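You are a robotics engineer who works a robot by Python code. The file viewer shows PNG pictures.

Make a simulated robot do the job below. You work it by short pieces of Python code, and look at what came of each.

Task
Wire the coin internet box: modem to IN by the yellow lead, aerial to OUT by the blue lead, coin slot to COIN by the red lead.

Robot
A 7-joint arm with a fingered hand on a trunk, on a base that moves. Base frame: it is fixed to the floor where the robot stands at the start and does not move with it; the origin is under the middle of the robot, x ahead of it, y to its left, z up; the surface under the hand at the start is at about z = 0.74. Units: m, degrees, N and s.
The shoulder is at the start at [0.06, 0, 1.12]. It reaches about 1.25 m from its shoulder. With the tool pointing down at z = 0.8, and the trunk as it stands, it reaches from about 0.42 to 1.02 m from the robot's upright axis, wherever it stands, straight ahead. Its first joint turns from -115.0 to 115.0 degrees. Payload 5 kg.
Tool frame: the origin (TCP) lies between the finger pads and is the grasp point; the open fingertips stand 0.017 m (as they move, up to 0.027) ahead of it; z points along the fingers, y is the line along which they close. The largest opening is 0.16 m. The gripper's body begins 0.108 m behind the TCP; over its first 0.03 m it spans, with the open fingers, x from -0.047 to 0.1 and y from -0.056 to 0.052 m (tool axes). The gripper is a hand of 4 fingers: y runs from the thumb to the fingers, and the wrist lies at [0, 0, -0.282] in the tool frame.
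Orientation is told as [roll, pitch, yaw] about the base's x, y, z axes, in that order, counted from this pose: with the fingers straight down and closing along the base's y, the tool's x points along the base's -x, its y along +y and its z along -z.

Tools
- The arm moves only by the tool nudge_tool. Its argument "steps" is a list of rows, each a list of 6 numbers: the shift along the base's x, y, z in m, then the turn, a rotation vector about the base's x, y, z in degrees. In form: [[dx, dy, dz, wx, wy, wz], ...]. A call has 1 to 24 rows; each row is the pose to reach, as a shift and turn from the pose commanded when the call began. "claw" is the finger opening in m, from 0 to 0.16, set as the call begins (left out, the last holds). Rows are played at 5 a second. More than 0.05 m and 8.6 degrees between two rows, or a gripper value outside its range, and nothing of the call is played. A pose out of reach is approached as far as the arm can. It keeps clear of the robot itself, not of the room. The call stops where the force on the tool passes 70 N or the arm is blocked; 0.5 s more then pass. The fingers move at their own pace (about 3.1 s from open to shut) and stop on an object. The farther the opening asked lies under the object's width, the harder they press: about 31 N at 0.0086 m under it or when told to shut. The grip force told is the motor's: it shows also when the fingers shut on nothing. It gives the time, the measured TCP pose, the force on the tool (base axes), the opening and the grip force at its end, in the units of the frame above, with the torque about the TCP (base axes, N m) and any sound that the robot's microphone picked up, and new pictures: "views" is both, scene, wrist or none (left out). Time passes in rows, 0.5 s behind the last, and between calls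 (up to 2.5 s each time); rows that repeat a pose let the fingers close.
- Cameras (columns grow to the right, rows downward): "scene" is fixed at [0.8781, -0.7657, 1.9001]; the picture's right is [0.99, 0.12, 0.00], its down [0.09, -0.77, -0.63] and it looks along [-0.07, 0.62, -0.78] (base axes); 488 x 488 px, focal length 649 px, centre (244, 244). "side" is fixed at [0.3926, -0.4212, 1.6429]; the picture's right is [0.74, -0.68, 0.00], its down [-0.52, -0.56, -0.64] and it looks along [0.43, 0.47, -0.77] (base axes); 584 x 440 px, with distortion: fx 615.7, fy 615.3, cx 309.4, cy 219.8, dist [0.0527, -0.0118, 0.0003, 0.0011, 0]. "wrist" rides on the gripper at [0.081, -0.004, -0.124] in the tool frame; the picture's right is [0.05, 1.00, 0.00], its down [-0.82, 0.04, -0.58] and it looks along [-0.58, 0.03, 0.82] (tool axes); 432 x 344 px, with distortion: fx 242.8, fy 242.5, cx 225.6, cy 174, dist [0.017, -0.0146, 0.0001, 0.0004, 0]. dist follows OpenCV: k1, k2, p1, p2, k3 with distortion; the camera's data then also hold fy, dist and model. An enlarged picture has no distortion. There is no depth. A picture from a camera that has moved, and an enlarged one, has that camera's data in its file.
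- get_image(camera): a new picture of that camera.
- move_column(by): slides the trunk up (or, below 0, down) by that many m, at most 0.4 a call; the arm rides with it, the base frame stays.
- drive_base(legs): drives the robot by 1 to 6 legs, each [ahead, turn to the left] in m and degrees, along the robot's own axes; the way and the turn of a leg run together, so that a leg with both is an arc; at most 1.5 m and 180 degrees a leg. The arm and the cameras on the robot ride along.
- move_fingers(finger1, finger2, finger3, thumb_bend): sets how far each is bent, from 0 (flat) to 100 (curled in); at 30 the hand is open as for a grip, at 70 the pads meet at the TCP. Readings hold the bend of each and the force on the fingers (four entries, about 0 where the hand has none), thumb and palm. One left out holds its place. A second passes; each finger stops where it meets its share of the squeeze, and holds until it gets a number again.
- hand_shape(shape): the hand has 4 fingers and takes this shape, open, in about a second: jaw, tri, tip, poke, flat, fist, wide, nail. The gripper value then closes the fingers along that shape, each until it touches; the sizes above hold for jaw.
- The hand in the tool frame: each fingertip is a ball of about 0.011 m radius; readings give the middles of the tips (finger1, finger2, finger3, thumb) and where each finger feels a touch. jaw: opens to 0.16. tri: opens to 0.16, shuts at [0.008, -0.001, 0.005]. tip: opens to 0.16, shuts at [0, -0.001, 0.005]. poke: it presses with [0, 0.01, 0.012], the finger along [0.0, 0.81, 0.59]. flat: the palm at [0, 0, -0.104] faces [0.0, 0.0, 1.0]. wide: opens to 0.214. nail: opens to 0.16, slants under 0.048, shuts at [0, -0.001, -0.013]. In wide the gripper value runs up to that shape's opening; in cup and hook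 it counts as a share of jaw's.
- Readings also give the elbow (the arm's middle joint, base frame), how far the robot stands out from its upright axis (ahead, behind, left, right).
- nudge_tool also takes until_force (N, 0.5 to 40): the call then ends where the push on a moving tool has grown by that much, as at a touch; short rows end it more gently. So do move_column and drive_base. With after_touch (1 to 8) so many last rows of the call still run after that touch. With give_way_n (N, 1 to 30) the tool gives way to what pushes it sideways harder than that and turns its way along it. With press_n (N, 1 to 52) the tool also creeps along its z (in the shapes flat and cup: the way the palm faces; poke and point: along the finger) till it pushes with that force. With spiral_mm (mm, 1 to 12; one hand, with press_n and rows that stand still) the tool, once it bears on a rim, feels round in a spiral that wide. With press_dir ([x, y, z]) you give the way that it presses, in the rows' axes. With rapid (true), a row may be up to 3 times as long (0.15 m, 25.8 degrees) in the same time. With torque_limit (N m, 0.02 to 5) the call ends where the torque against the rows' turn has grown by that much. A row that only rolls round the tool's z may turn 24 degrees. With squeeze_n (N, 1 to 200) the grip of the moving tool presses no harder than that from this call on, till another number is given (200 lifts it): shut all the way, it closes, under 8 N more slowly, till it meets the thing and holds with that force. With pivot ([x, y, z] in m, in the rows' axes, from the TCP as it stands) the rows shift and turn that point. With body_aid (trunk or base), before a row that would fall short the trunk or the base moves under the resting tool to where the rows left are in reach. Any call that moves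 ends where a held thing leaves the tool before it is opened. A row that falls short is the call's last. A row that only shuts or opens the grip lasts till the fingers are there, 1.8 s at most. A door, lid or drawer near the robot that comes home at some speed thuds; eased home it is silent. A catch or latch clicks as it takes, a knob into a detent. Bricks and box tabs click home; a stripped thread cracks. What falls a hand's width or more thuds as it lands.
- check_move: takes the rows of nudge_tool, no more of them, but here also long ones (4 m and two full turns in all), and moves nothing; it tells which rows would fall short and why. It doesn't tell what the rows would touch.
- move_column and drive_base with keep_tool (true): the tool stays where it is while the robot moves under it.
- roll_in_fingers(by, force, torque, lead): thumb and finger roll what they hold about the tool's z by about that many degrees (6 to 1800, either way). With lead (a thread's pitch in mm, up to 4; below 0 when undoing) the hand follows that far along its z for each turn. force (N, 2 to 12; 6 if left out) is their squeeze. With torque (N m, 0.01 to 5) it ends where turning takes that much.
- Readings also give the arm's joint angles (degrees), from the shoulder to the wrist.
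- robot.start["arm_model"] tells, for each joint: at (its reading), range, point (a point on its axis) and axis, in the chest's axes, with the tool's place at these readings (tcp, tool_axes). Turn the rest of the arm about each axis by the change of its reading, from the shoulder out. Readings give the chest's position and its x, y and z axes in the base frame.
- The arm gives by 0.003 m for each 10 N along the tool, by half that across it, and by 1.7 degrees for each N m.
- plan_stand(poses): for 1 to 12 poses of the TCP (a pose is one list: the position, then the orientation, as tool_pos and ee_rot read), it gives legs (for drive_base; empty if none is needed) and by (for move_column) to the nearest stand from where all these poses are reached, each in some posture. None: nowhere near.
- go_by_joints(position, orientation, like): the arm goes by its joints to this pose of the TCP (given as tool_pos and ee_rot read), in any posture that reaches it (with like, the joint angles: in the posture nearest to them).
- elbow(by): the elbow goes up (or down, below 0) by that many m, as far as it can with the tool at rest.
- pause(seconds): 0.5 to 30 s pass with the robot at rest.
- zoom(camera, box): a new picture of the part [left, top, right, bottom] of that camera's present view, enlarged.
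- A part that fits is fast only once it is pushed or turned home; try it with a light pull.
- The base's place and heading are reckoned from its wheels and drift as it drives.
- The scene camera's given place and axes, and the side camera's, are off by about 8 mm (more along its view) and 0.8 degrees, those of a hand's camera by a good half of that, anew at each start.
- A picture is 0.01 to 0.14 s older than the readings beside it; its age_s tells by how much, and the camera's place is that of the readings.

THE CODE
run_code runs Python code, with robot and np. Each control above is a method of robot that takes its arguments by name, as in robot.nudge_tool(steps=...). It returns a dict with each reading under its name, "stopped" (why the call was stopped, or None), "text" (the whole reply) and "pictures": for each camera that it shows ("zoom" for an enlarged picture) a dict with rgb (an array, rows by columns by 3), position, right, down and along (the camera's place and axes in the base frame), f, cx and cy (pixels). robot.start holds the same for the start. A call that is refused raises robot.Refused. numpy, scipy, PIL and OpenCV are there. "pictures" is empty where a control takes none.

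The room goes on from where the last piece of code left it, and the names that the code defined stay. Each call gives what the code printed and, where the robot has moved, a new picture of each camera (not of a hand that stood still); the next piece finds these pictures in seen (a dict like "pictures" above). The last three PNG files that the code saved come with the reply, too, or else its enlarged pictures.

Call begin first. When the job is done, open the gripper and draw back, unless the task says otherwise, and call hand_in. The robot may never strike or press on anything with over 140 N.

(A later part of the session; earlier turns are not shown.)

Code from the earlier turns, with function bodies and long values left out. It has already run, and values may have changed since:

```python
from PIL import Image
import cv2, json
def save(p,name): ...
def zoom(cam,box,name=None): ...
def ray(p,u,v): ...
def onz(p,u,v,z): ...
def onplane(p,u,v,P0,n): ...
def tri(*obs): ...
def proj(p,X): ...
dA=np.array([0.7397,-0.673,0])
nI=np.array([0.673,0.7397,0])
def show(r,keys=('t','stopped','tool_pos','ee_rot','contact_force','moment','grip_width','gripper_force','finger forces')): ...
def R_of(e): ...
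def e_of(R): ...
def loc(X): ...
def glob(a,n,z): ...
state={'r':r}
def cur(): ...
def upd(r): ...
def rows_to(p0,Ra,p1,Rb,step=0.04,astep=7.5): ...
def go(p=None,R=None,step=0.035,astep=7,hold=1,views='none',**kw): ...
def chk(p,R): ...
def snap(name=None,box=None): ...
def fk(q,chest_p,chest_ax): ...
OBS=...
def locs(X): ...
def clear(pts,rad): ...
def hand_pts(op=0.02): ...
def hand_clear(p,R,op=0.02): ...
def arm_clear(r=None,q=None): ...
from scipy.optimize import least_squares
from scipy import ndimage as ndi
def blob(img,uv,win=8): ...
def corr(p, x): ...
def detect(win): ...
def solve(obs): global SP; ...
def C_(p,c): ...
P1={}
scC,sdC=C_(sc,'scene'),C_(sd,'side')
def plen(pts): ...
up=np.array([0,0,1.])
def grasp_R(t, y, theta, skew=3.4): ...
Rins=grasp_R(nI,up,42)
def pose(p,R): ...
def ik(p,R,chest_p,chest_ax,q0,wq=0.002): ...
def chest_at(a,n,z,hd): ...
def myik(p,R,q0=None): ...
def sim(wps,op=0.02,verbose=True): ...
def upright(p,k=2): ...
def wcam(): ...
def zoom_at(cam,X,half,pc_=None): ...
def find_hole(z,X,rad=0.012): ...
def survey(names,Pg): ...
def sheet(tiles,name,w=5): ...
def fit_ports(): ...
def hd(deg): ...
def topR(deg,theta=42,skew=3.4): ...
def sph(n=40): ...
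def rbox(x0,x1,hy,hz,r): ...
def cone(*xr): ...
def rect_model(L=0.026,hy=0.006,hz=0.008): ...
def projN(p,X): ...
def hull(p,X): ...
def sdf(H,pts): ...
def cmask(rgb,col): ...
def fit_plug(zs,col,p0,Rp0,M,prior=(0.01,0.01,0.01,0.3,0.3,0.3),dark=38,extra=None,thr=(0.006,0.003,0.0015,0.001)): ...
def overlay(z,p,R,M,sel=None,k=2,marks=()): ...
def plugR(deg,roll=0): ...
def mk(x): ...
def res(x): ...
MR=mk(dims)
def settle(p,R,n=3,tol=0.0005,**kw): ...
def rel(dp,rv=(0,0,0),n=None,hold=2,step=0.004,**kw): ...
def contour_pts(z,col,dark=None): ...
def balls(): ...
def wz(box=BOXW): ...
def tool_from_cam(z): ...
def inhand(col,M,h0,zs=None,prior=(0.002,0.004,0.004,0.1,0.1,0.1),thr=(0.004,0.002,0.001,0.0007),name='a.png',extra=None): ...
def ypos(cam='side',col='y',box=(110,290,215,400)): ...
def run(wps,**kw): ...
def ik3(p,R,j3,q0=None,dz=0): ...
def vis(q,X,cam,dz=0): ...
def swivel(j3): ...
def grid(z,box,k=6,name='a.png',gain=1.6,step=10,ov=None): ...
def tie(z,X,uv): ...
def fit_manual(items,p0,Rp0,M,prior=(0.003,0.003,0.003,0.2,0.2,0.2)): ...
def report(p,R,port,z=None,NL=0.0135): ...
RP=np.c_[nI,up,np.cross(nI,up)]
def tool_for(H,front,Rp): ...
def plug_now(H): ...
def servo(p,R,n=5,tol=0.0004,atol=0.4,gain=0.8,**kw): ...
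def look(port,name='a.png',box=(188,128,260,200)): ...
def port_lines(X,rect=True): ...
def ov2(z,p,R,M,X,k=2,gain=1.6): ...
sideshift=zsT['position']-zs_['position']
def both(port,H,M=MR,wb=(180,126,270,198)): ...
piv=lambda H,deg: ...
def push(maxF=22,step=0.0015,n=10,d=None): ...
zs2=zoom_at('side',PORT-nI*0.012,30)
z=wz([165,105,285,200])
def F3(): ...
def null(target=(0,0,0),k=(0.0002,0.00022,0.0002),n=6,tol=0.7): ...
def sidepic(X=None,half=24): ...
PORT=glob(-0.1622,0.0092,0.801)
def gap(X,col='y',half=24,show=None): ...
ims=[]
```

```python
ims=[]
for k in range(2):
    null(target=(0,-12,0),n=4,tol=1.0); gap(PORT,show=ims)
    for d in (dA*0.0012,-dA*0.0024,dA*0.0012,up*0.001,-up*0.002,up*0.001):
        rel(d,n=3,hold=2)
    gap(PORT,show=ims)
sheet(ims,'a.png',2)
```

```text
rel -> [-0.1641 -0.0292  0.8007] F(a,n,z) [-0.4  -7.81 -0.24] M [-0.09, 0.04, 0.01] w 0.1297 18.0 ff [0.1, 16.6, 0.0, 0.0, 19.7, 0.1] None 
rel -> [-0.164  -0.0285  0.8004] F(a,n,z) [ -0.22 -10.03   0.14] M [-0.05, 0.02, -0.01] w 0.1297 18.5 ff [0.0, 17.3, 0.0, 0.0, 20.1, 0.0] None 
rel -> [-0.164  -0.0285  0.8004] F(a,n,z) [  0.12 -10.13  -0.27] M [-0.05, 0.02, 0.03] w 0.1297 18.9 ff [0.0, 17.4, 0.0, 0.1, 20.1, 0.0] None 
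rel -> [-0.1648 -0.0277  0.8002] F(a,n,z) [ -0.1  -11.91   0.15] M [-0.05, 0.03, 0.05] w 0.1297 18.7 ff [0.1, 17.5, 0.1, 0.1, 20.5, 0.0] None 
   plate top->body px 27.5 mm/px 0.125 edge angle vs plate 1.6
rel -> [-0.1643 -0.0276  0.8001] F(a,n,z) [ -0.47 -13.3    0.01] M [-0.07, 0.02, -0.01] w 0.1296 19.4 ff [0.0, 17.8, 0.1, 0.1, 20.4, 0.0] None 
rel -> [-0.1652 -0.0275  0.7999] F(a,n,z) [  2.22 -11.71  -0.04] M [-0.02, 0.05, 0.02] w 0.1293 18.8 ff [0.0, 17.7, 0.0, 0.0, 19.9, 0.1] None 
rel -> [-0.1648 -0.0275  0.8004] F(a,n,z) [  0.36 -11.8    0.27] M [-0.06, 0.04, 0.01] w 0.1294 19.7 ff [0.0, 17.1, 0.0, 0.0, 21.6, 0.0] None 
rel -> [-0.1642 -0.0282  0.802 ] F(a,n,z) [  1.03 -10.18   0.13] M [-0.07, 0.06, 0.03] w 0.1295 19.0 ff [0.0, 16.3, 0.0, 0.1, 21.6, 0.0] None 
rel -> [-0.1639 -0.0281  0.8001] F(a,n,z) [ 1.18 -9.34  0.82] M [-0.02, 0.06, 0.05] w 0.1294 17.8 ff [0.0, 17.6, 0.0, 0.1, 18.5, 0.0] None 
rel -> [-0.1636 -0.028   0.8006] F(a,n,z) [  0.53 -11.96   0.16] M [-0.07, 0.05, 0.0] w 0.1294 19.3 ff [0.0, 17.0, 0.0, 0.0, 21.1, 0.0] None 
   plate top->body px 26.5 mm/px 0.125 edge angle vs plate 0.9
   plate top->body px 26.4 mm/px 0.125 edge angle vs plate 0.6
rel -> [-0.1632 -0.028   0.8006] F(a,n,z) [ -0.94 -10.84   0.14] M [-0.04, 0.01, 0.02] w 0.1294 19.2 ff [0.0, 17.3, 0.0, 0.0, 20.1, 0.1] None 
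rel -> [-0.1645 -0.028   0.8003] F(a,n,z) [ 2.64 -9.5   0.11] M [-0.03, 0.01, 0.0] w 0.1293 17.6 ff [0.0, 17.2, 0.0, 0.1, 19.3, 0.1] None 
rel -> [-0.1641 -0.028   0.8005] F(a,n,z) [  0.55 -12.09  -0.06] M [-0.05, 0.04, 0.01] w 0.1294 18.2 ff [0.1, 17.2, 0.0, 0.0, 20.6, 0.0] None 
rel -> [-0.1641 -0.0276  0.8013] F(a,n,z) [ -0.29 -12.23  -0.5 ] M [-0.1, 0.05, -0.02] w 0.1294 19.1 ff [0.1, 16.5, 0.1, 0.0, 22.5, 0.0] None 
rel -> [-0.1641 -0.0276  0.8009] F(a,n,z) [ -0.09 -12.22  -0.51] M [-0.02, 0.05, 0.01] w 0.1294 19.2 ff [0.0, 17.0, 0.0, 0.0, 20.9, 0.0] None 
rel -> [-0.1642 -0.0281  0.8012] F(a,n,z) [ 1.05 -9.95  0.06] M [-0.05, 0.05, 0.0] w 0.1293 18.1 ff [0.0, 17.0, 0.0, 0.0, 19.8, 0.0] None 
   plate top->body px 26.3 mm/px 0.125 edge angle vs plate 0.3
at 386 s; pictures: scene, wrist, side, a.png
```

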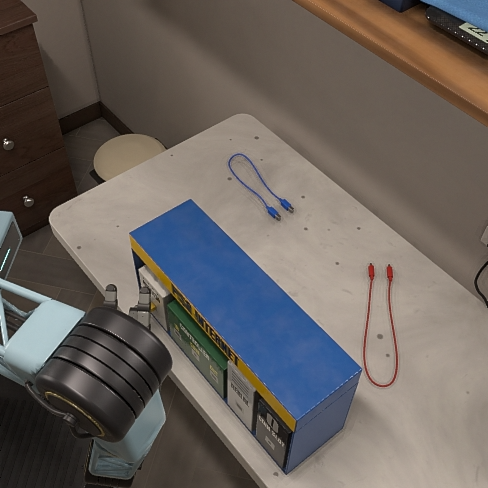

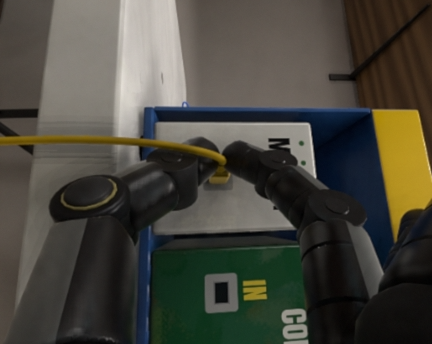

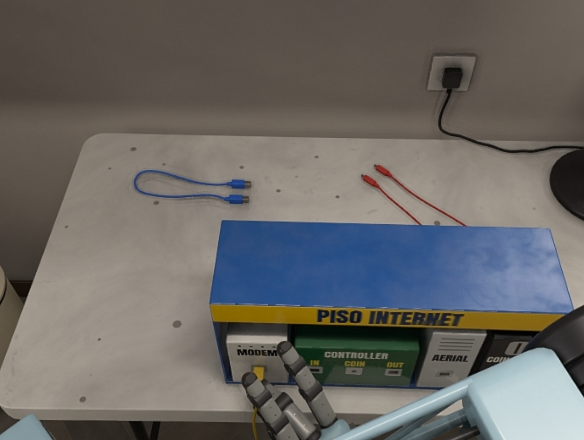

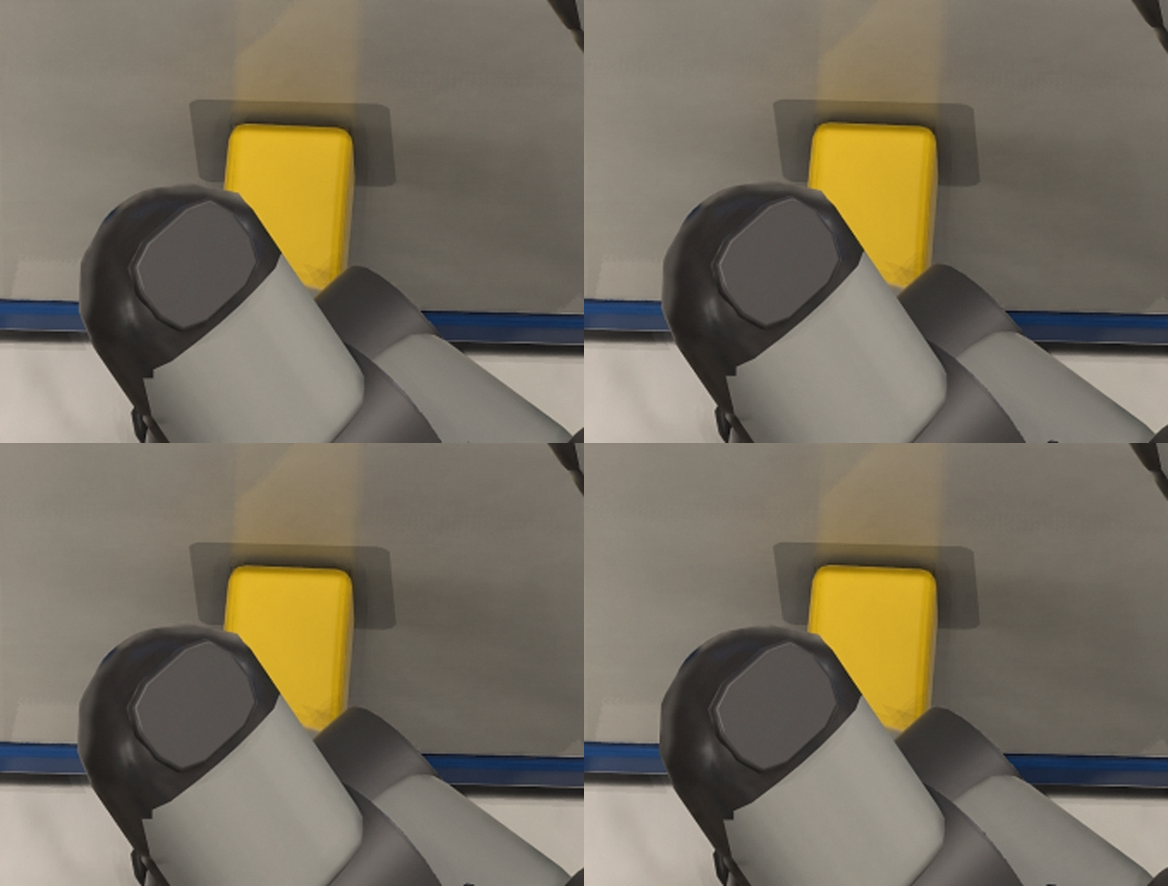

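```python
null(target=(0,-1,0),n=5,tol=1.0)
r=rel([0,0,0],n=1,hold=6,claw=0.02)
r=rel(dA*0.06-nI*0.03,step=0.005)
ims=[]; gap(PORT,show=ims); Image.fromarray(ims[0]).save('a.png')
r=run([(glob(0.02,-0.12,0.82),Rins)],step=0.015)
upd(robot.pause(seconds=8))
zc=zoom('scene',[60,290,230,460],'b.png')
```

```text
rel -> [-0.1641 -0.0283  0.8013] F(a,n,z) [ 0.1  -8.43  0.19] M [-0.02, 0.03, 0.01] w 0.1294 17.6 ff [0.0, 16.6, 0.0, 0.0, 19.2, 0.0] None 
rel -> [-0.1643 -0.0286  0.8012] F(a,n,z) [ 1.18 -2.2   0.04] M [0.02, 0.03, 0.0] w 0.1294 16.0 ff [0.0, 15.8, 0.0, 0.0, 17.0, 0.0] None 
rel -> [-0.1636 -0.029   0.8012] F(a,n,z) [ 0.23 -0.74 -0.07] M [0.0, -0.02, 0.04] w 0.1294 16.3 ff [0.0, 15.9, 0.1, 0.0, 16.6, 0.1] None 
rel -> [-0.1635 -0.0289  0.8012] F(a,n,z) [-0.07 -0.19 -0.03] M [-0.02, -0.03, 0.01] w 0.0197 0.1 ff [0.0, 0.0, 0.0, 0.1, 0.0, 0.0] None 
rel -> [-0.103  -0.0594  0.7991] F(a,n,z) [ 0.25 -0.07  0.07] M [-0.01, -0.01, 0.02] w 0.0197 0.0 ff [0.1, 0.0, 0.0, 0.0, 0.1, 0.1] None 
   plate top->body px 26.4 mm/px 0.125 edge angle vs plate 1.2
at [ 0.018 -0.118  0.821] err 0.0028 0.3 [29.8, 63.7, -8.4, 110.8, -127.5, -102.7, 0.2] table 0.212 [1.1, -0.3, -0.5] 0.0
at 406 s; pictures: scene, wrist, side, a.png, b.png
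```

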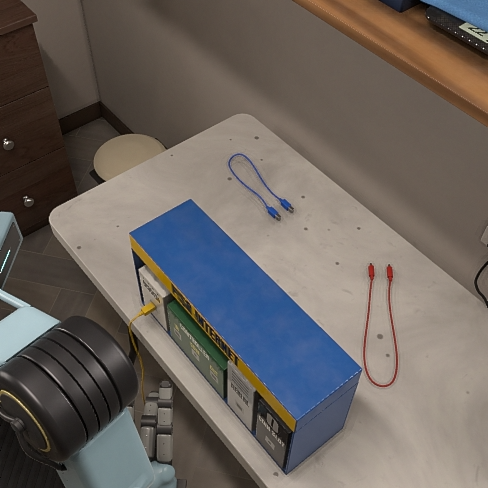

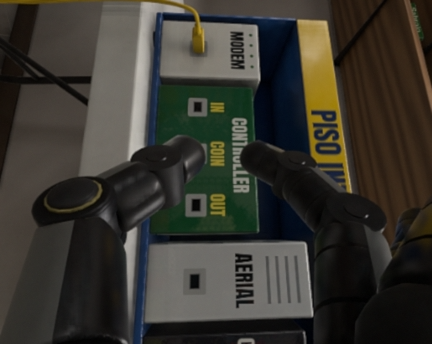

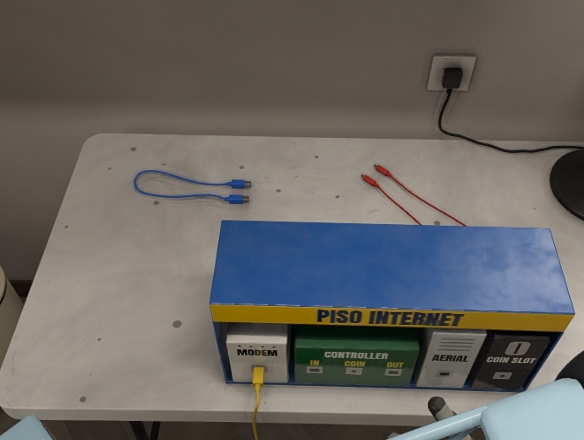

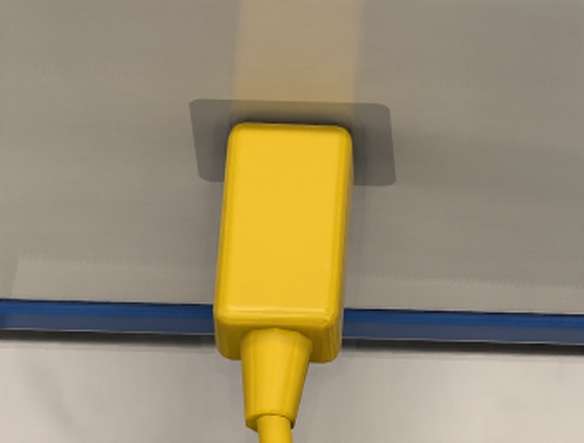

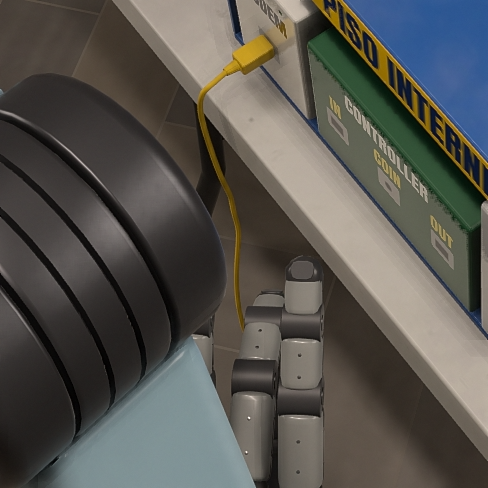

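```python
r=run([(glob(0.02,-0.17,0.86),Rins)],step=0.015)
hd0=r['robot x, y, heading'][2]
r=upd(robot.drive_base(legs=[[0,-84-hd0],[0.45,0],[0,124]])); print(r['text']); print(loc(np.r_[r['robot x, y, heading'][:2],0]),loc(r['tool_pos']))
```

```text
at [ 0.022 -0.171  0.862] err 0.0024 0.4 [29.9, 60.1, -14.5, 113.2, -131.5, -107.3, -2.7] box 0.262 [0.3, 0.0, 0.0] 0.0
t: 418.9
tool_pos: [0.6512, -0.4633, 0.861]
ee_rot: [93.3, 0.0, 46.7]
contact_force: [1.2, -0.9, -0.2]
moment: [0.02, 0.0, -0.02]
grip_width: 0.0197
gripper_force: 0.1
shape: tip
bend: [1.0, 65.0, 2.0, 65.0]
finger forces: [0.0, 0.0, 0.1, 0.0, 0.0, 0.0]
fingertips: [[0.0297, 0.1253, -0.0144], [0.0001, 0.0205, 0.0056], [-0.0304, 0.1248, -0.0151], [0.0, -0.0226, 0.0035]]
joint angles: [30.0, 60.3, -14.3, 113.2, -131.5, -107.4, -2.9]
elbow: [0.7484, -0.5676, 1.288]
trunk travel left (down, up): [-0.43, 0.56]
robot x, y, heading: [0.2547, -0.6912, 42.2]
stands out: [0.554, 0.31, 0.35, 0.429]
chest position: [0.253, -0.6929, 1.0753]
chest axes: [[0.7419, 0.6706, -0.0001], [-0.6706, 0.7419, 0.0], [0.0001, 0.0, 1.0]]
[-0.0259 -0.6951  0.    ] [ 0.114  -0.2597  0.861 ]
at 419 s; pictures: scene, wrist, side
```

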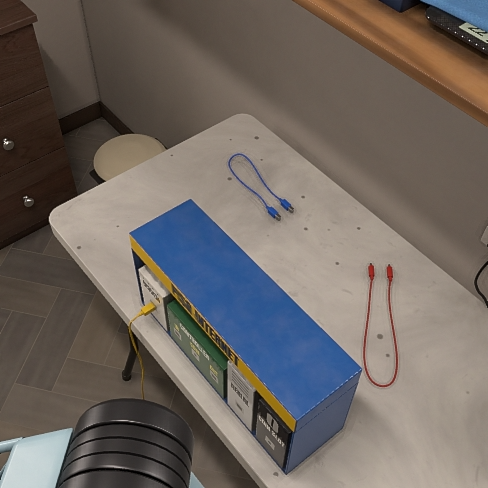

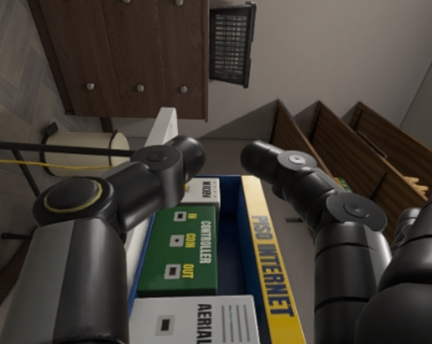

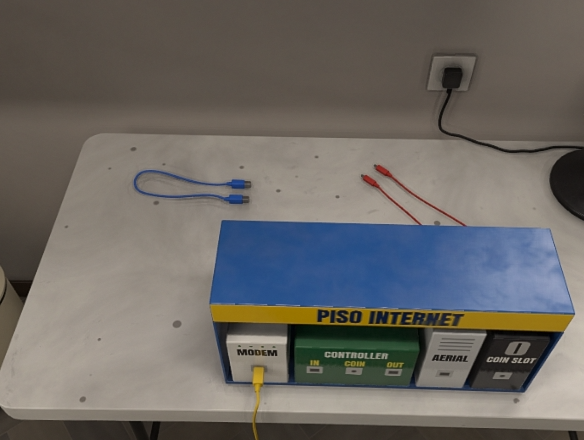

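```python
AREL={'modem':-0.1618,'IN':-0.0798,'COIN':-0.0224,'OUT':0.0350,'aerial':0.1103,'slot':0.1955}
PG={n:glob(a,0.0092-(a+0.16)*0.023,0.801) for n,a in AREL.items()}
wps=[(glob(0.0,-0.11,0.81),Rins)]; sim(wps,0.06)
POBS={n:[] for n in P1}; tiles=[]
r=run(wps,claw=0.06,hold=3); upd(robot.pause(seconds=0.5))
Image.fromarray(upright(wcam())).save('b.png')
survey(['IN','COIN','OUT','aerial'],PG); sheet(tiles,'a.png',4)
```

```text
to [-0.   -0.11  0.81] err 0.0 hand table 0.061 arm box 0.184 qmin [  13.   61.  -14.  116. -122. -110.  -10.] qmax [  29.   66.  -14.  128.  -76. -105.   -3.]
at [-0.001 -0.112  0.808] err 0.0034 0.1 [27.8, 64.3, -0.4, 128.8, -82.6, -95.4, -12.9] table 0.202 [0.7, 0.9, -0.6] 0.0
at 421 s; pictures: scene, wrist, side, b.png, a.png
```

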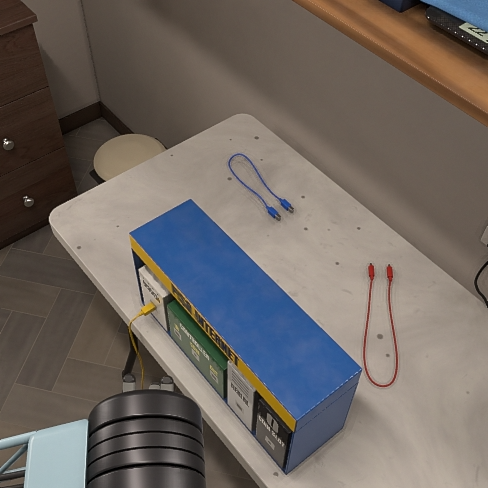

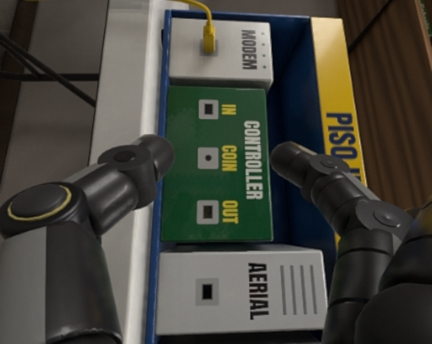

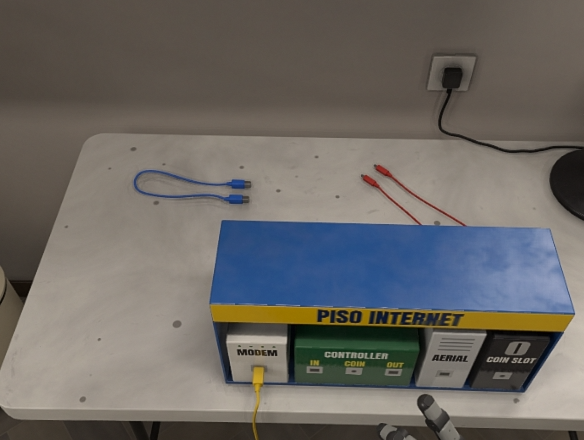

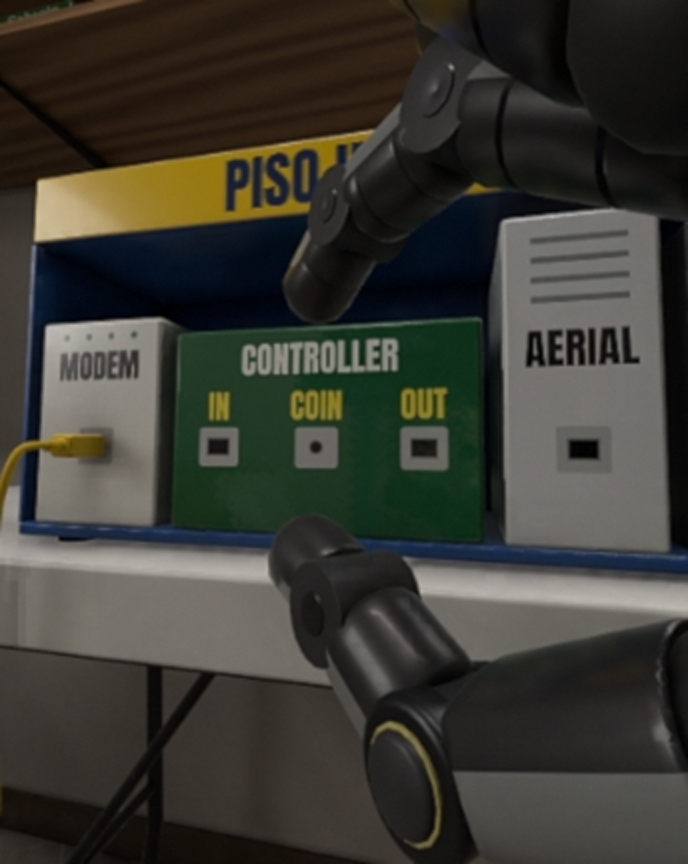

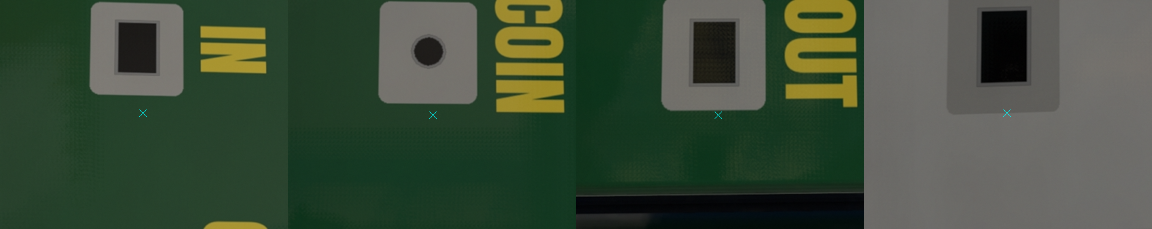

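```python
def face_fit(x0):
    def X_(x,n): 
        a=AREL[n]; return glob(x[0]+a*np.cos(x[2]),x[1]+a*np.sin(x[2]),x[3])
    def res(x):
        rr=[]
        for n in POBS:
            for z,u,v in POBS[n]:
                o,d=ray(z,u,v); X=X_(x,n); rr.append((X-o)-d*((X-o)@d))
        return np.concatenate(rr)*1000
    s=least_squares(res,x0); x=s.x; print('da,dn',x[:2],'yaw',np.degrees(x[2]),'z',x[3],'rms',np.sqrt((s.fun**2).mean()))
    global fa,fn
    fa=dA*np.cos(x[2])+nI*np.sin(x[2]); fn=np.cross(up,fa)
    return {n:X_(x,n) for n in AREL}
PG={n:X-dA*0.014 for n,X in PG.items()}; POBS={n:[] for n in P1}; tiles=[]
survey(['IN','COIN','OUT','aerial'],PG); PT=face_fit([-0.014,0.005,-0.02,0.801])
r=run([(glob(-0.08,-0.09,0.80),Rins)],hold=3); upd(robot.pause(seconds=0.5))
POBS1=POBS; POBS={n:[] for n in P1}; survey(['IN','COIN','OUT'],PT); PT=face_fit([-0.014,0.005,-0.02,0.801])
POBS={n:POBS[n]+POBS1[n] for n in POBS}; PT=face_fit([-0.014,0.005,-0.02,0.801])
sheet(tiles,'a.png',4)
```

```text
da,dn [-0.0131 -0.0005] yaw -0.20945677509238284 z 0.7998909548104287 rms 0.19809867093888767
at [-0.079 -0.09   0.801] err 0.0016 0.3 [22.4, 65.9, 5.2, 130.2, -74.4, -93.5, -16.6] table 0.177 [-0.1, -0.2, -0.6] 0.1
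da,dn [-0.0134 -0.0009] yaw -1.7894592343296833 z 0.8025295855115433 rms 0.1427979008829465
da,dn [-0.0131 -0.0009] yaw -0.38185828993954873 z 0.8010150301689325 rms 0.774592358435815
at 423 s; pictures: scene, wrist, side, a.png
```

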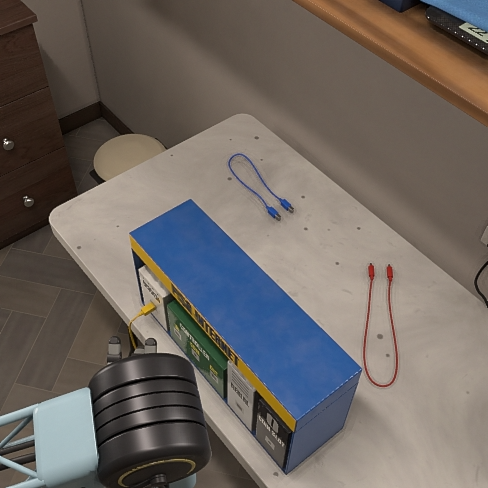

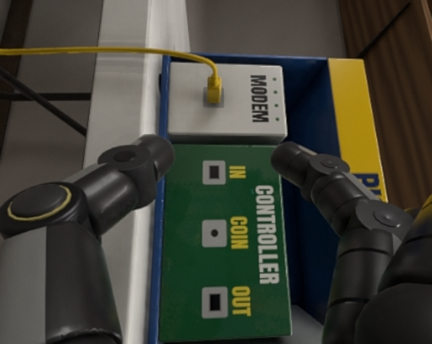

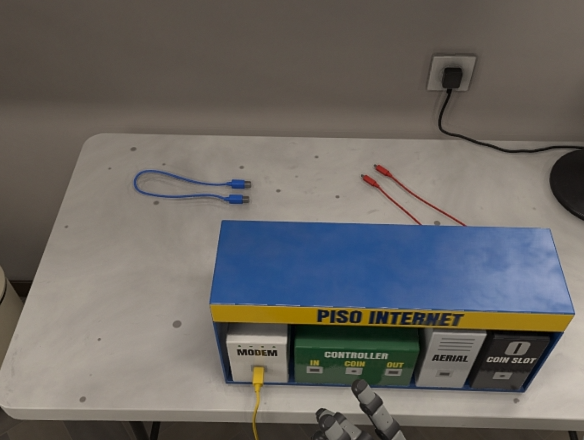

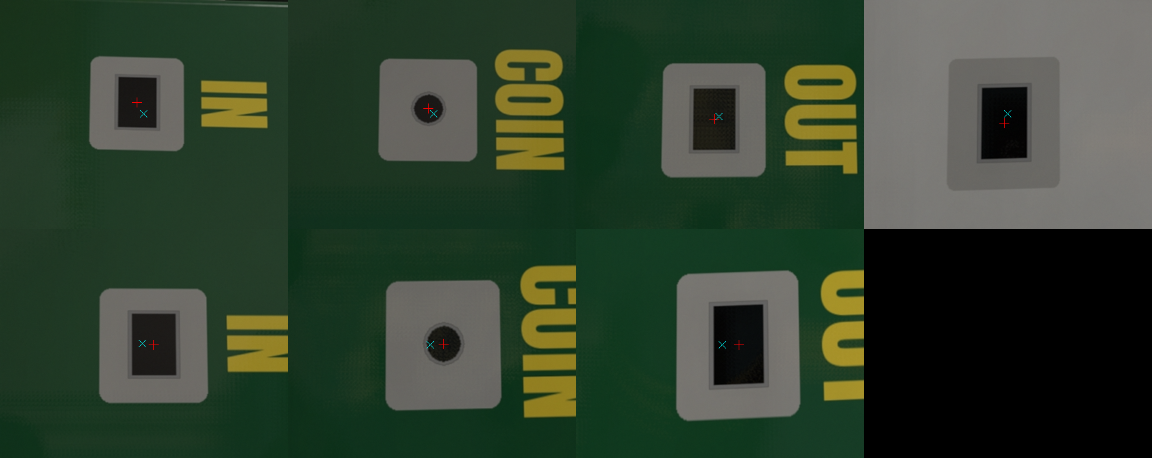

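```python
OBS['table']=([-0.62,-0.045,0.685],[0.66,0.6,0.74]); OBS['box']=([-0.235,-0.003,0.74],[0.235,0.15,0.975])
def hangR(phi,theta=42,skew=3.4,t=None):
    w=np.cos(np.radians(phi))*nI-np.sin(np.radians(phi))*dA; t=-up if t is None else t
    return grasp_R(t,np.cross(t,w),theta,skew)
def wdir(phi): return np.cos(np.radians(phi))*nI-np.sin(np.radians(phi))*dA
r=run([(glob(0.0,-0.17,0.76),Rins)])
r=upd(robot.move_column(by=-0.15,keep_tool=True)); print(r['stopped'],r['joint angles'])
HP=glob(-0.175,-0.075,0.37)
wps=[(glob(-0.02,-0.17,0.62),hangR(75,35)),(HP-wdir(60)*0.08+up*0.03,hangR(60,30))]; sim(wps,0.06); print(chk(*wps[0]))
```

```text
at [-0.002 -0.17   0.761] err 0.0019 0.4 [29.5, 71.9, -3.3, 129.7, -86.9, -98.4, -21.8] box 0.218 [0.1, 0.2, 0.4] 0.1
None [29.4, 71.9, -3.3, 129.7, -86.9, -98.4, -21.7]
to [-0.02 -0.17  0.62] err 0.0 hand table 0.003 arm table 0.14 qmin [ 20.  64.  -3. 123. -92. -94. -14.] qmax [ 29.  71.  -3. 133. -78. -57.  77.]
to [-0.106 -0.115  0.4  ] err 0.0 hand table 0.044 arm box 0.087 qmin [  7.  70.  -3. 103. -87. -70.  71.] qmax [ 18.  94.  -3. 121. -62. -59.  75.]
every row is in reach
fingertips at the last pose, as now bent (base frame): [[0.718, -0.24, 0.657], [0.645, -0.282, 0.618], [0.736, -0.269, 0.608], [0.575, -0.324, 0.616]]
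at 425 s; pictures: scene, wrist, side
```

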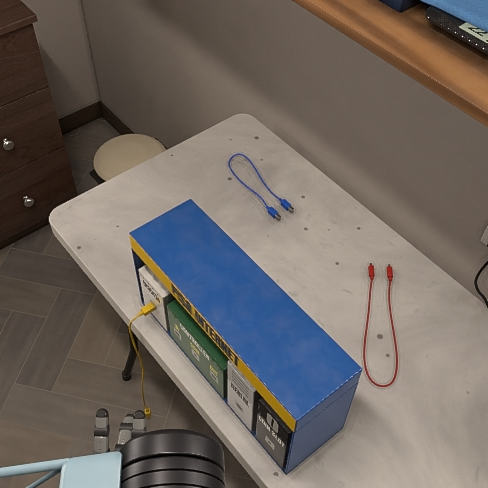

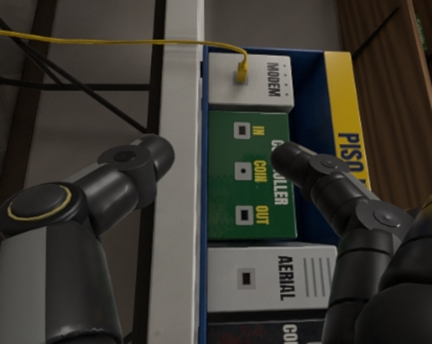

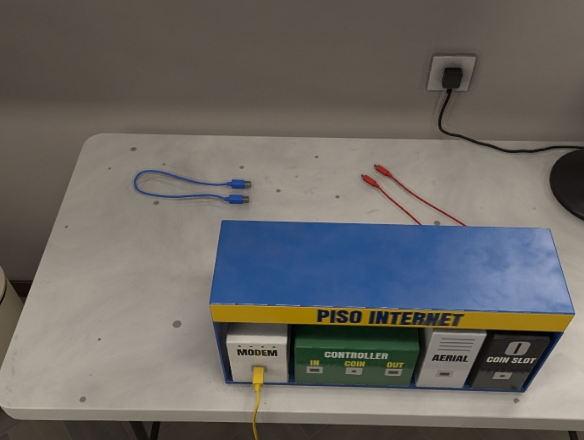

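```python
print(r['text'][-500:])
zc=C_(zoom('scene',[128,388,168,428],'a.png'),'scene')
for n_ in (-0.05,-0.06,-0.07): print(loc(onplane(scC,148,411,glob(0,n_,0),nI)))
wps=[(glob(-0.02,-0.23,0.72),Rins),(glob(-0.04,-0.22,0.58),hangR(65,35)),(HP-wdir(60)*0.08+up*0.03,hangR(60,30))]; sim(wps,0.06)
```

```text
0.1253, -0.0144], [0.0001, 0.0401, 0.0062], [-0.0304, 0.1248, -0.0151], [-0.0004, -0.0427, 0.005]]
joint angles: [29.4, 71.9, -3.3, 129.7, -86.9, -98.4, -21.7]
elbow: [0.7772, -0.5495, 1.1853]
out of reach, approached as far as the arm can: row 1
trunk travel left (down, up): [-0.428, 0.562]
robot x, y, heading: [0.2547, -0.6912, 42.1]
stands out: [0.576, 0.31, 0.35, 0.35]
chest position: [0.256, -0.6932, 1.0735]
chest axes: [[0.7427, 0.6697, -0.0001], [-0.6697, 0.7427, 0.0], [0.0001, 0.0, 1.0]]
[-0.1591 -0.05    0.4015]
[-0.1358 -0.06    0.4555]
[-0.1125 -0.07    0.5095]
to [-0.02 -0.23  0.72] err 0.0 hand table 0.14 arm box 0.22 qmin [ 31.  76.  -3. 131. -91. -98. -31.] qmax [ 33.  80.  -3. 131. -89. -97. -27.]
to [-0.04 -0.22  0.58] err 0.0 hand table 0.069 arm box 0.184 qmin [ 21.  72.  -3. 130. -88. -95. -24.] qmax [ 33.  79.  -3. 136. -72. -61.  62.]
to [-0.106 -0.115  0.4  ] err 0.0 hand table 0.099 arm box 0.087 qmin [  7.  76.  -3. 103. -73. -70.  63.] qmax [ 18.  94.  -3. 126. -62. -63.  72.]
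at 425 s; pictures: a.png
```

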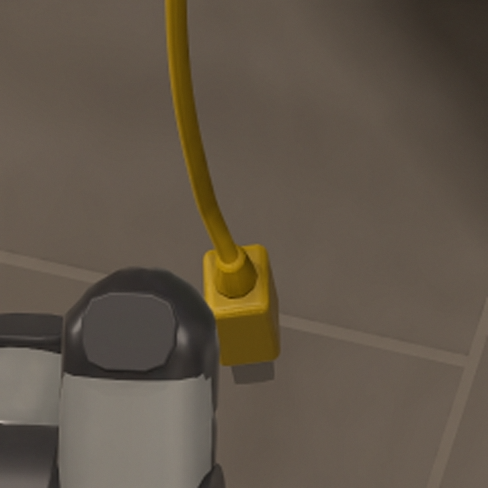

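```python
HP=glob(-0.172,-0.056,0.39)
wps=[(glob(-0.04,-0.21,0.72),Rins),(glob(-0.06,-0.20,0.58),hangR(58,30)),(HP-wdir(49)*0.09+up*0.03,hangR(49,20))]; sim(wps,0.06)
r=run(wps,hold=3); upd(robot.pause(seconds=1))
Hv=wcam(); Image.fromarray(cv2.resize(np.asarray(Hv['rgb']),None,fx=2,fy=2,interpolation=cv2.INTER_CUBIC)).save('a.png')
```

```text
to [-0.04 -0.21  0.72] err 0.0 hand table 0.13 arm box 0.194 qmin [  28.   76.   -3.  131.  -87. -100.  -30.] qmax [ 29.  80.  -3. 131. -87. -99. -26.]
to [-0.06 -0.2   0.58] err 0.0 hand table 0.057 arm box 0.167 qmin [ 18.  76.  -3. 130. -83. -98. -23.] qmax [ 27.  80.  -3. 134. -66. -71.  61.]
to [-0.104 -0.115  0.42 ] err 0.0 hand table 0.097 arm box 0.091 qmin [  7.  81.  -3. 104. -65. -86.  63.] qmax [ 16.  99.  -3. 126. -54. -74.  71.]
at [-0.041 -0.208  0.718] err 0.0026 0.3 [29.0, 79.3, -2.4, 131.0, -86.6, -98.2, -30.1] box 0.199 [0.2, -0.5, -0.3] 0.0
at [-0.059 -0.202  0.582] err 0.003 0.3 [24.7, 75.2, 1.5, 130.7, -70.1, -64.7, 59.0] box 0.186 [0.8, 0.0, 0.4] 0.0
at [-0.104 -0.113  0.418] err 0.0029 0.4 [24.3, 99.2, 9.2, 104.2, -65.4, -69.3, 62.3] table 0.142 [-0.5, -0.1, -0.1] 0.0
at 433 s; pictures: scene, wrist, side, a.png
```

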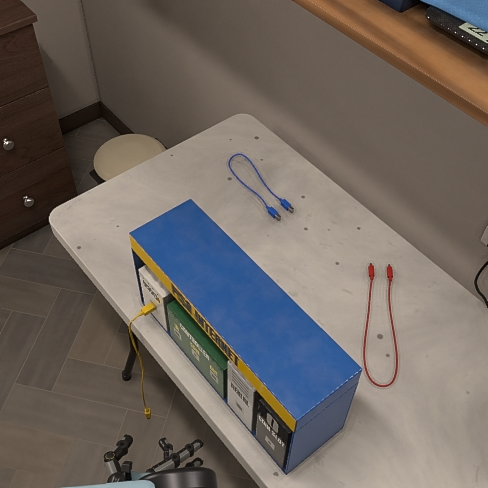

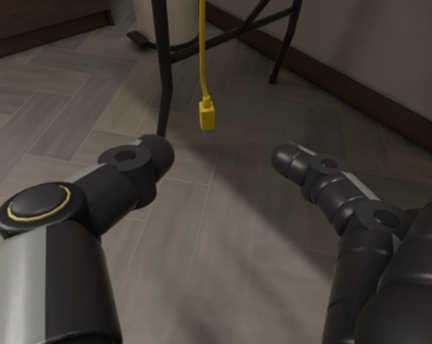

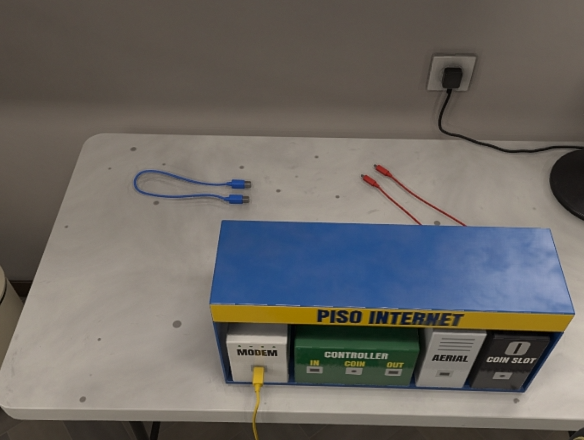

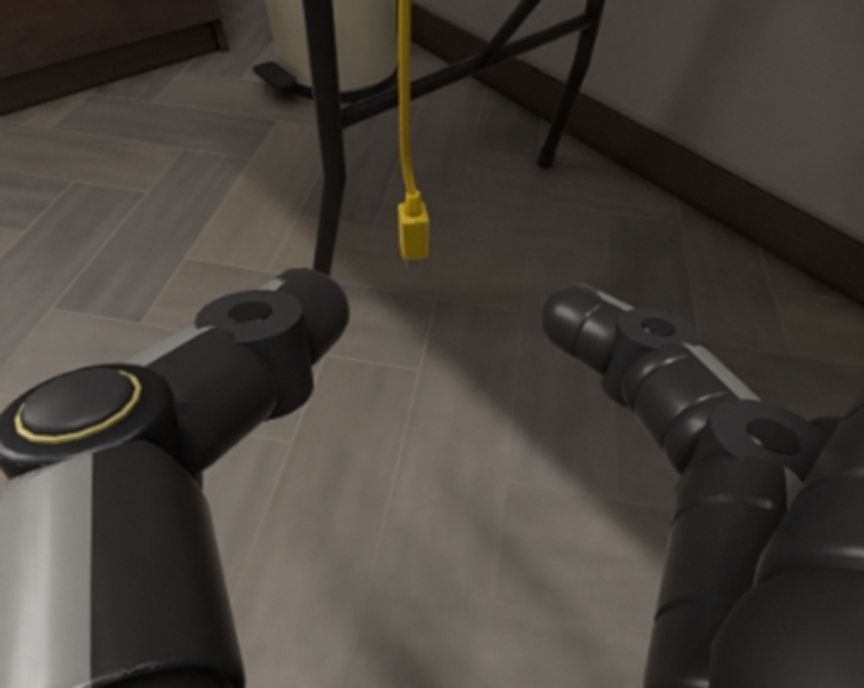

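```python
def centroid(p,col):
    m=ndi.binary_opening(cmask(p['rgb'],col),np.ones((9,9))); lab,n=ndi.label(m); sz=ndi.sum(m,lab,range(1,n+1)); return ndi.center_of_mass(lab==1+np.argmax(sz))[::-1]
def hang_views(col,poses,half=32):
    zs=[];ob=[]
    for p,R in poses:
        if p is not None: r=go(p,R,hold=3,step=0.015,astep=4); upd(robot.pause(seconds=0.5))
        w=wcam(); u,v=centroid(w,col); ob.append((C_(w,'wrist'),u,v))
        z=C_(zoom('wrist',[round(u-half),round(v-half*0.8),round(u+half),round(v+half*0.8)]),'wrist'); z['balls']=balls(); zs.append(z)
    X,e=tri(*ob); print(loc(X),e); return zs,X
zs,X=hang_views('y',[(None,None),(HP-wdir(20)*0.07+up*0.0,hangR(20,15)),(HP-wdir(49)*0.05+up*0.0,hangR(49,15))])
t=-up; y=np.cross(t,wdir(49)); Rp0=np.c_[t,y,np.cross(t,y)]
pH,RH,sel=fit_plug(zs,'y',X+t*0.013,Rp0,MR,prior=(0.01,0.01,0.01,0.5,0.3,0.3))
w=np.cross(RH[:,1],RH[:,0]); print(loc(pH),'t',RH[:,0]@np.c_[dA,nI,up],'phi',np.degrees(np.arctan2(-w@dA,w@nI)))
sheet([cv2.resize(overlay(z,pH,RH,MR,s),(600,476)) for z,s in zip(zs,sel)],'a.png',3)
```

```text
[-0.1815 -0.0577  0.3737] [0.0016, 0.0012, 0.0006]
pts [153, 315, 327] rms mm [0.84, 0.08, 0.17]
[-0.182  -0.0564  0.3563] t [ 0.0126 -0.0218 -0.9997] phi 58.501473674957836
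at 440 s; pictures: scene, wrist, side, a.png
```

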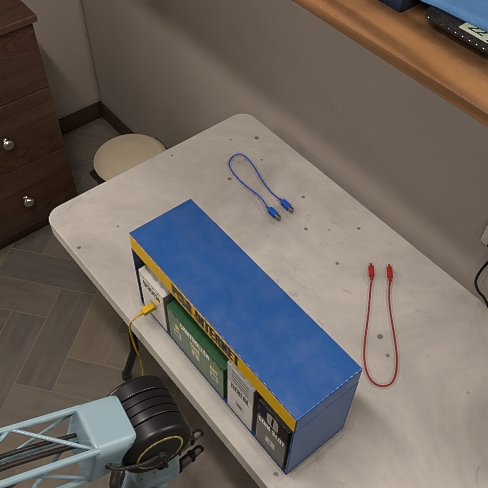

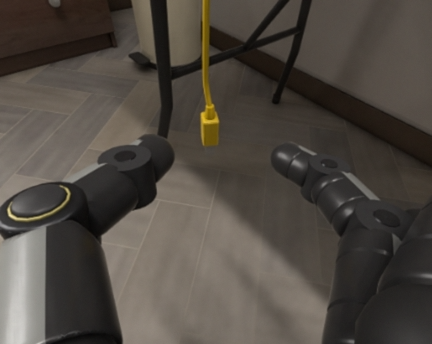

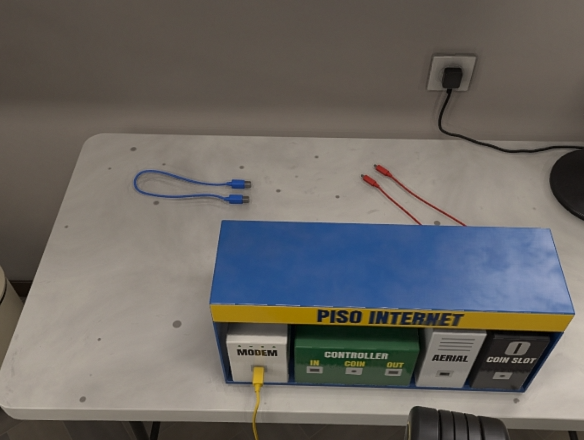

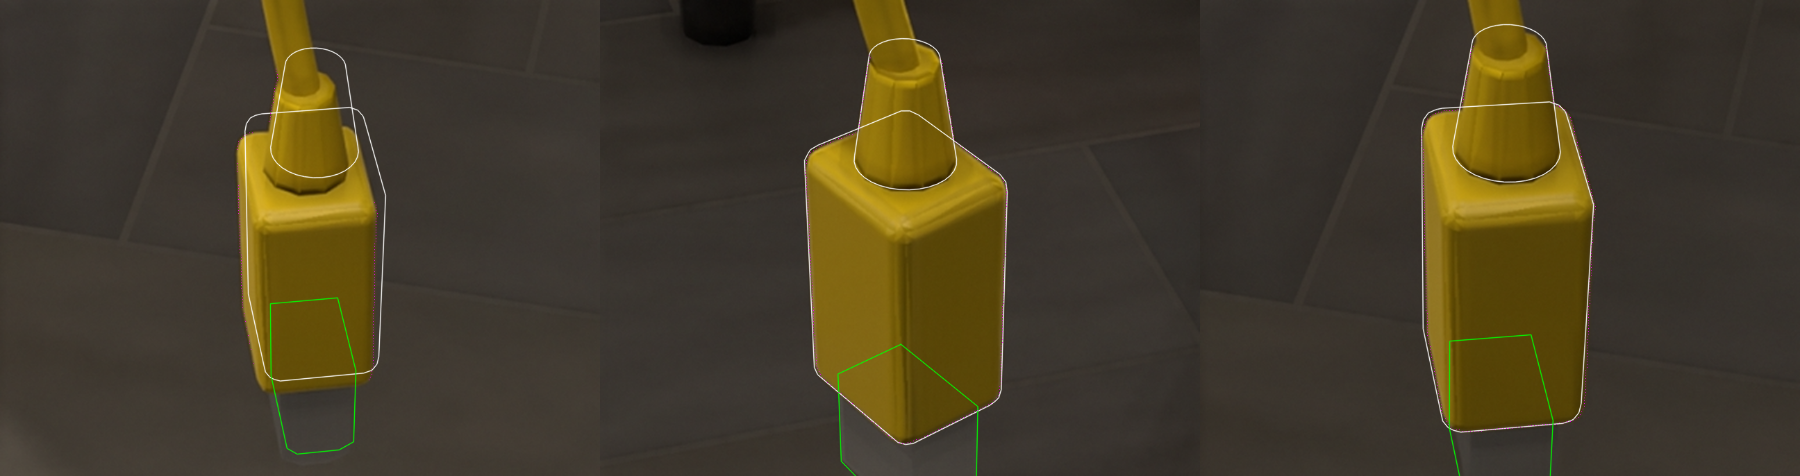

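```python
PCT=np.array([0,0.0008,0.005])
def hang_target(p,R,theta=42,d=0.017):
    Rt=grasp_R(R[:,0],R[:,1],theta,3.4); return p-R[:,0]*d-Rt@PCT,Rt
pt,Rt=hang_target(pH,RH); w=np.cross(RH[:,1],RH[:,0])
sim([(pt-w*0.035,Rt),(pt,Rt)],0.035)
r=go(pt-w*0.035,Rt,claw=0.034,step=0.012,astep=3,hold=3); print(arm_clear())
r=go(pt-w*0.003,Rt,step=0.004,hold=2); servo(pt,Rt,n=3)
upd(robot.pause(seconds=1))
def hang_check(col,p,R,M=MR):
    z=wz([170,110,280,198]); p2,R2,sel=fit_plug([z],col,p,R,M,prior=(0.002,0.005,0.005,0.1,0.05,0.05),thr=(0.004,0.002,0.001))
    tp,tR=tool_from_cam(z); pc_=R2.T@(tp+tR@PCT-p2); print('pinch in plug',np.round(pc_*1000,1),'tool y in plug',np.round(R2.T@tR[:,1],3))
    Image.fromarray(overlay(z,p2,R2,M,sel[0],marks=[tp+tR@PCT])).save('a.png'); return p2,R2,pc_
p2,R2,pc_=hang_check('y',pH,RH)
```

```text
to [-0.15  -0.077  0.377] err 0.0 hand table 0.132 arm table 0.065 qmin [ -3.  90.  -2.  99. -52. -78.  74.] qmax [  2.  98.  -2. 103. -50. -56.  76.]
to [-0.18  -0.059  0.377] err 0.0 hand table 0.126 arm table 0.055 qmin [ -7.  89.  -2. 101. -48. -55.  79.] qmax [ -7.  89.  -2. 101. -48. -55.  79.]
{'box': 0.078, 'table': 0.067, 'wall': 0.694, 'shelf': 0.456, 'fan': 0.506}
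servo 2 [-1.8  1.3 -1.8] [ 0.1 -0.   0.2] [-0.5, 0.4, -0.5]
pts [172] rms mm [0.15]
pinch in plug [-17.2   0.5  -0.2] tool y in plug [-0.026  0.999  0.031]
at 448 s; pictures: scene, wrist, side, a.png
```

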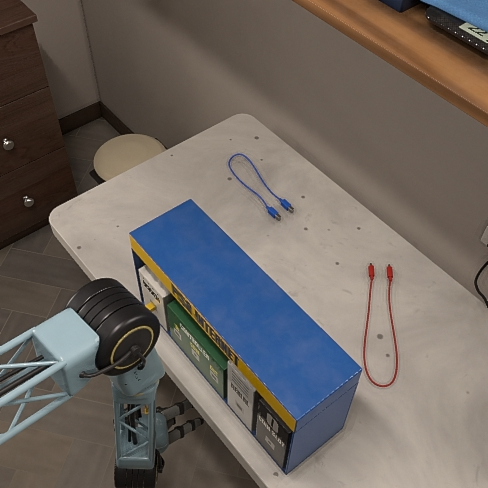

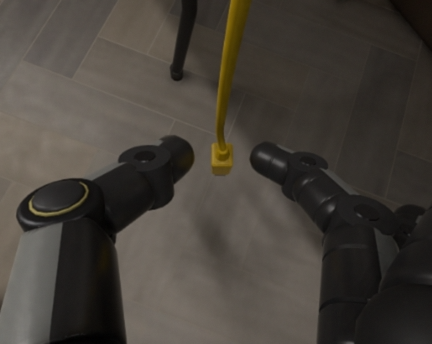

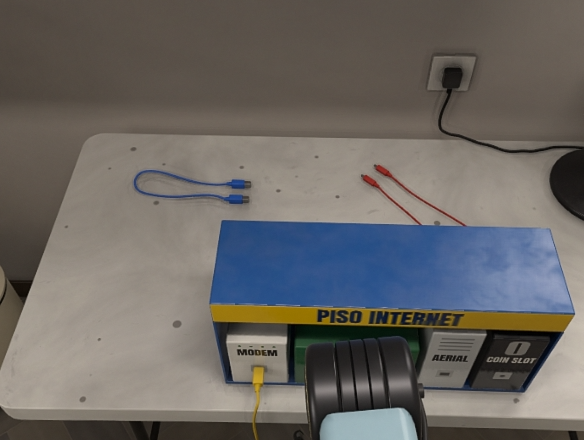

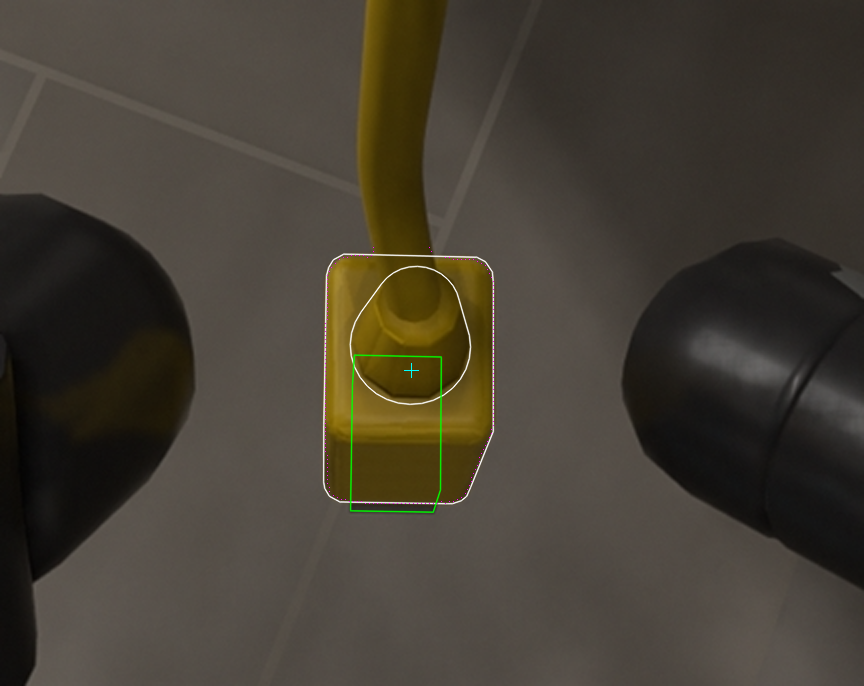

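```python
print(arm_clear(),loc(state['r']['elbow']))
r=rel([0,0,0],n=1,hold=5,claw=0.018)
r=rel([0,0,0],n=1,hold=8,claw=0.0,squeeze_n=6); print(r.get('touch'))
r=rel([0,0,0],n=1,hold=5,claw=0.0,squeeze_n=20); print(r.get('touch'),r['fingertips'])
for i in range(2): r=upd(robot.move_fingers(finger1=0,finger3=0))
print(r['bend'],r['finger forces'])
z=wz([190,122,262,179]); grid(z,(100,60,330,343),3,'a.png',gain=2.0,step=20)
```

```text
{'box': 0.076, 'table': 0.056, 'wall': 0.694, 'shelf': 0.453, 'fan': 0.516} [-0.0531 -0.1391  1.0272]
rel -> [-0.1815 -0.0573  0.375 ] F(a,n,z) [-0.03  0.04  0.04] M [0.0, 0.01, -0.02] w 0.0157 0.1 ff [0.0, 0.0, 0.1, 0.0, 0.0, 0.0] None 
rel -> [-0.1815 -0.0573  0.375 ] F(a,n,z) [-0.15  0.17 -0.23] M [-0.03, 0.01, 0.0] w 0.0083 5.8 ff [0.1, 5.5, 0.0, 0.1, 5.6, 0.0] None 
[None, [-0.0002, 0.0057, 0.006], None, [-0.0011, -0.007, 0.0045]]
rel -> [-0.1815 -0.0574  0.375 ] F(a,n,z) [-0.03 -0.09 -0.19] M [-0.01, 0.03, 0.02] w 0.0083 20.1 ff [0.0, 17.7, 0.0, 0.1, 17.6, 0.1] None 
[None, [0.0006, 0.0064, 0.0056], None, [-0.0001, -0.0071, 0.0043]] [[0.0302, 0.0957, 0.0033], [0.0006, 0.0143, 0.0057], [-0.0304, 0.0944, 0.0042], [-0.0003, -0.0161, 0.0024]]
[1.0, 69.0, 1.0, 68.0] [0.0, 17.7, 0.0, 0.0, 17.8, 0.0]
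at 456 s; pictures: scene, wrist, side, a.png
```

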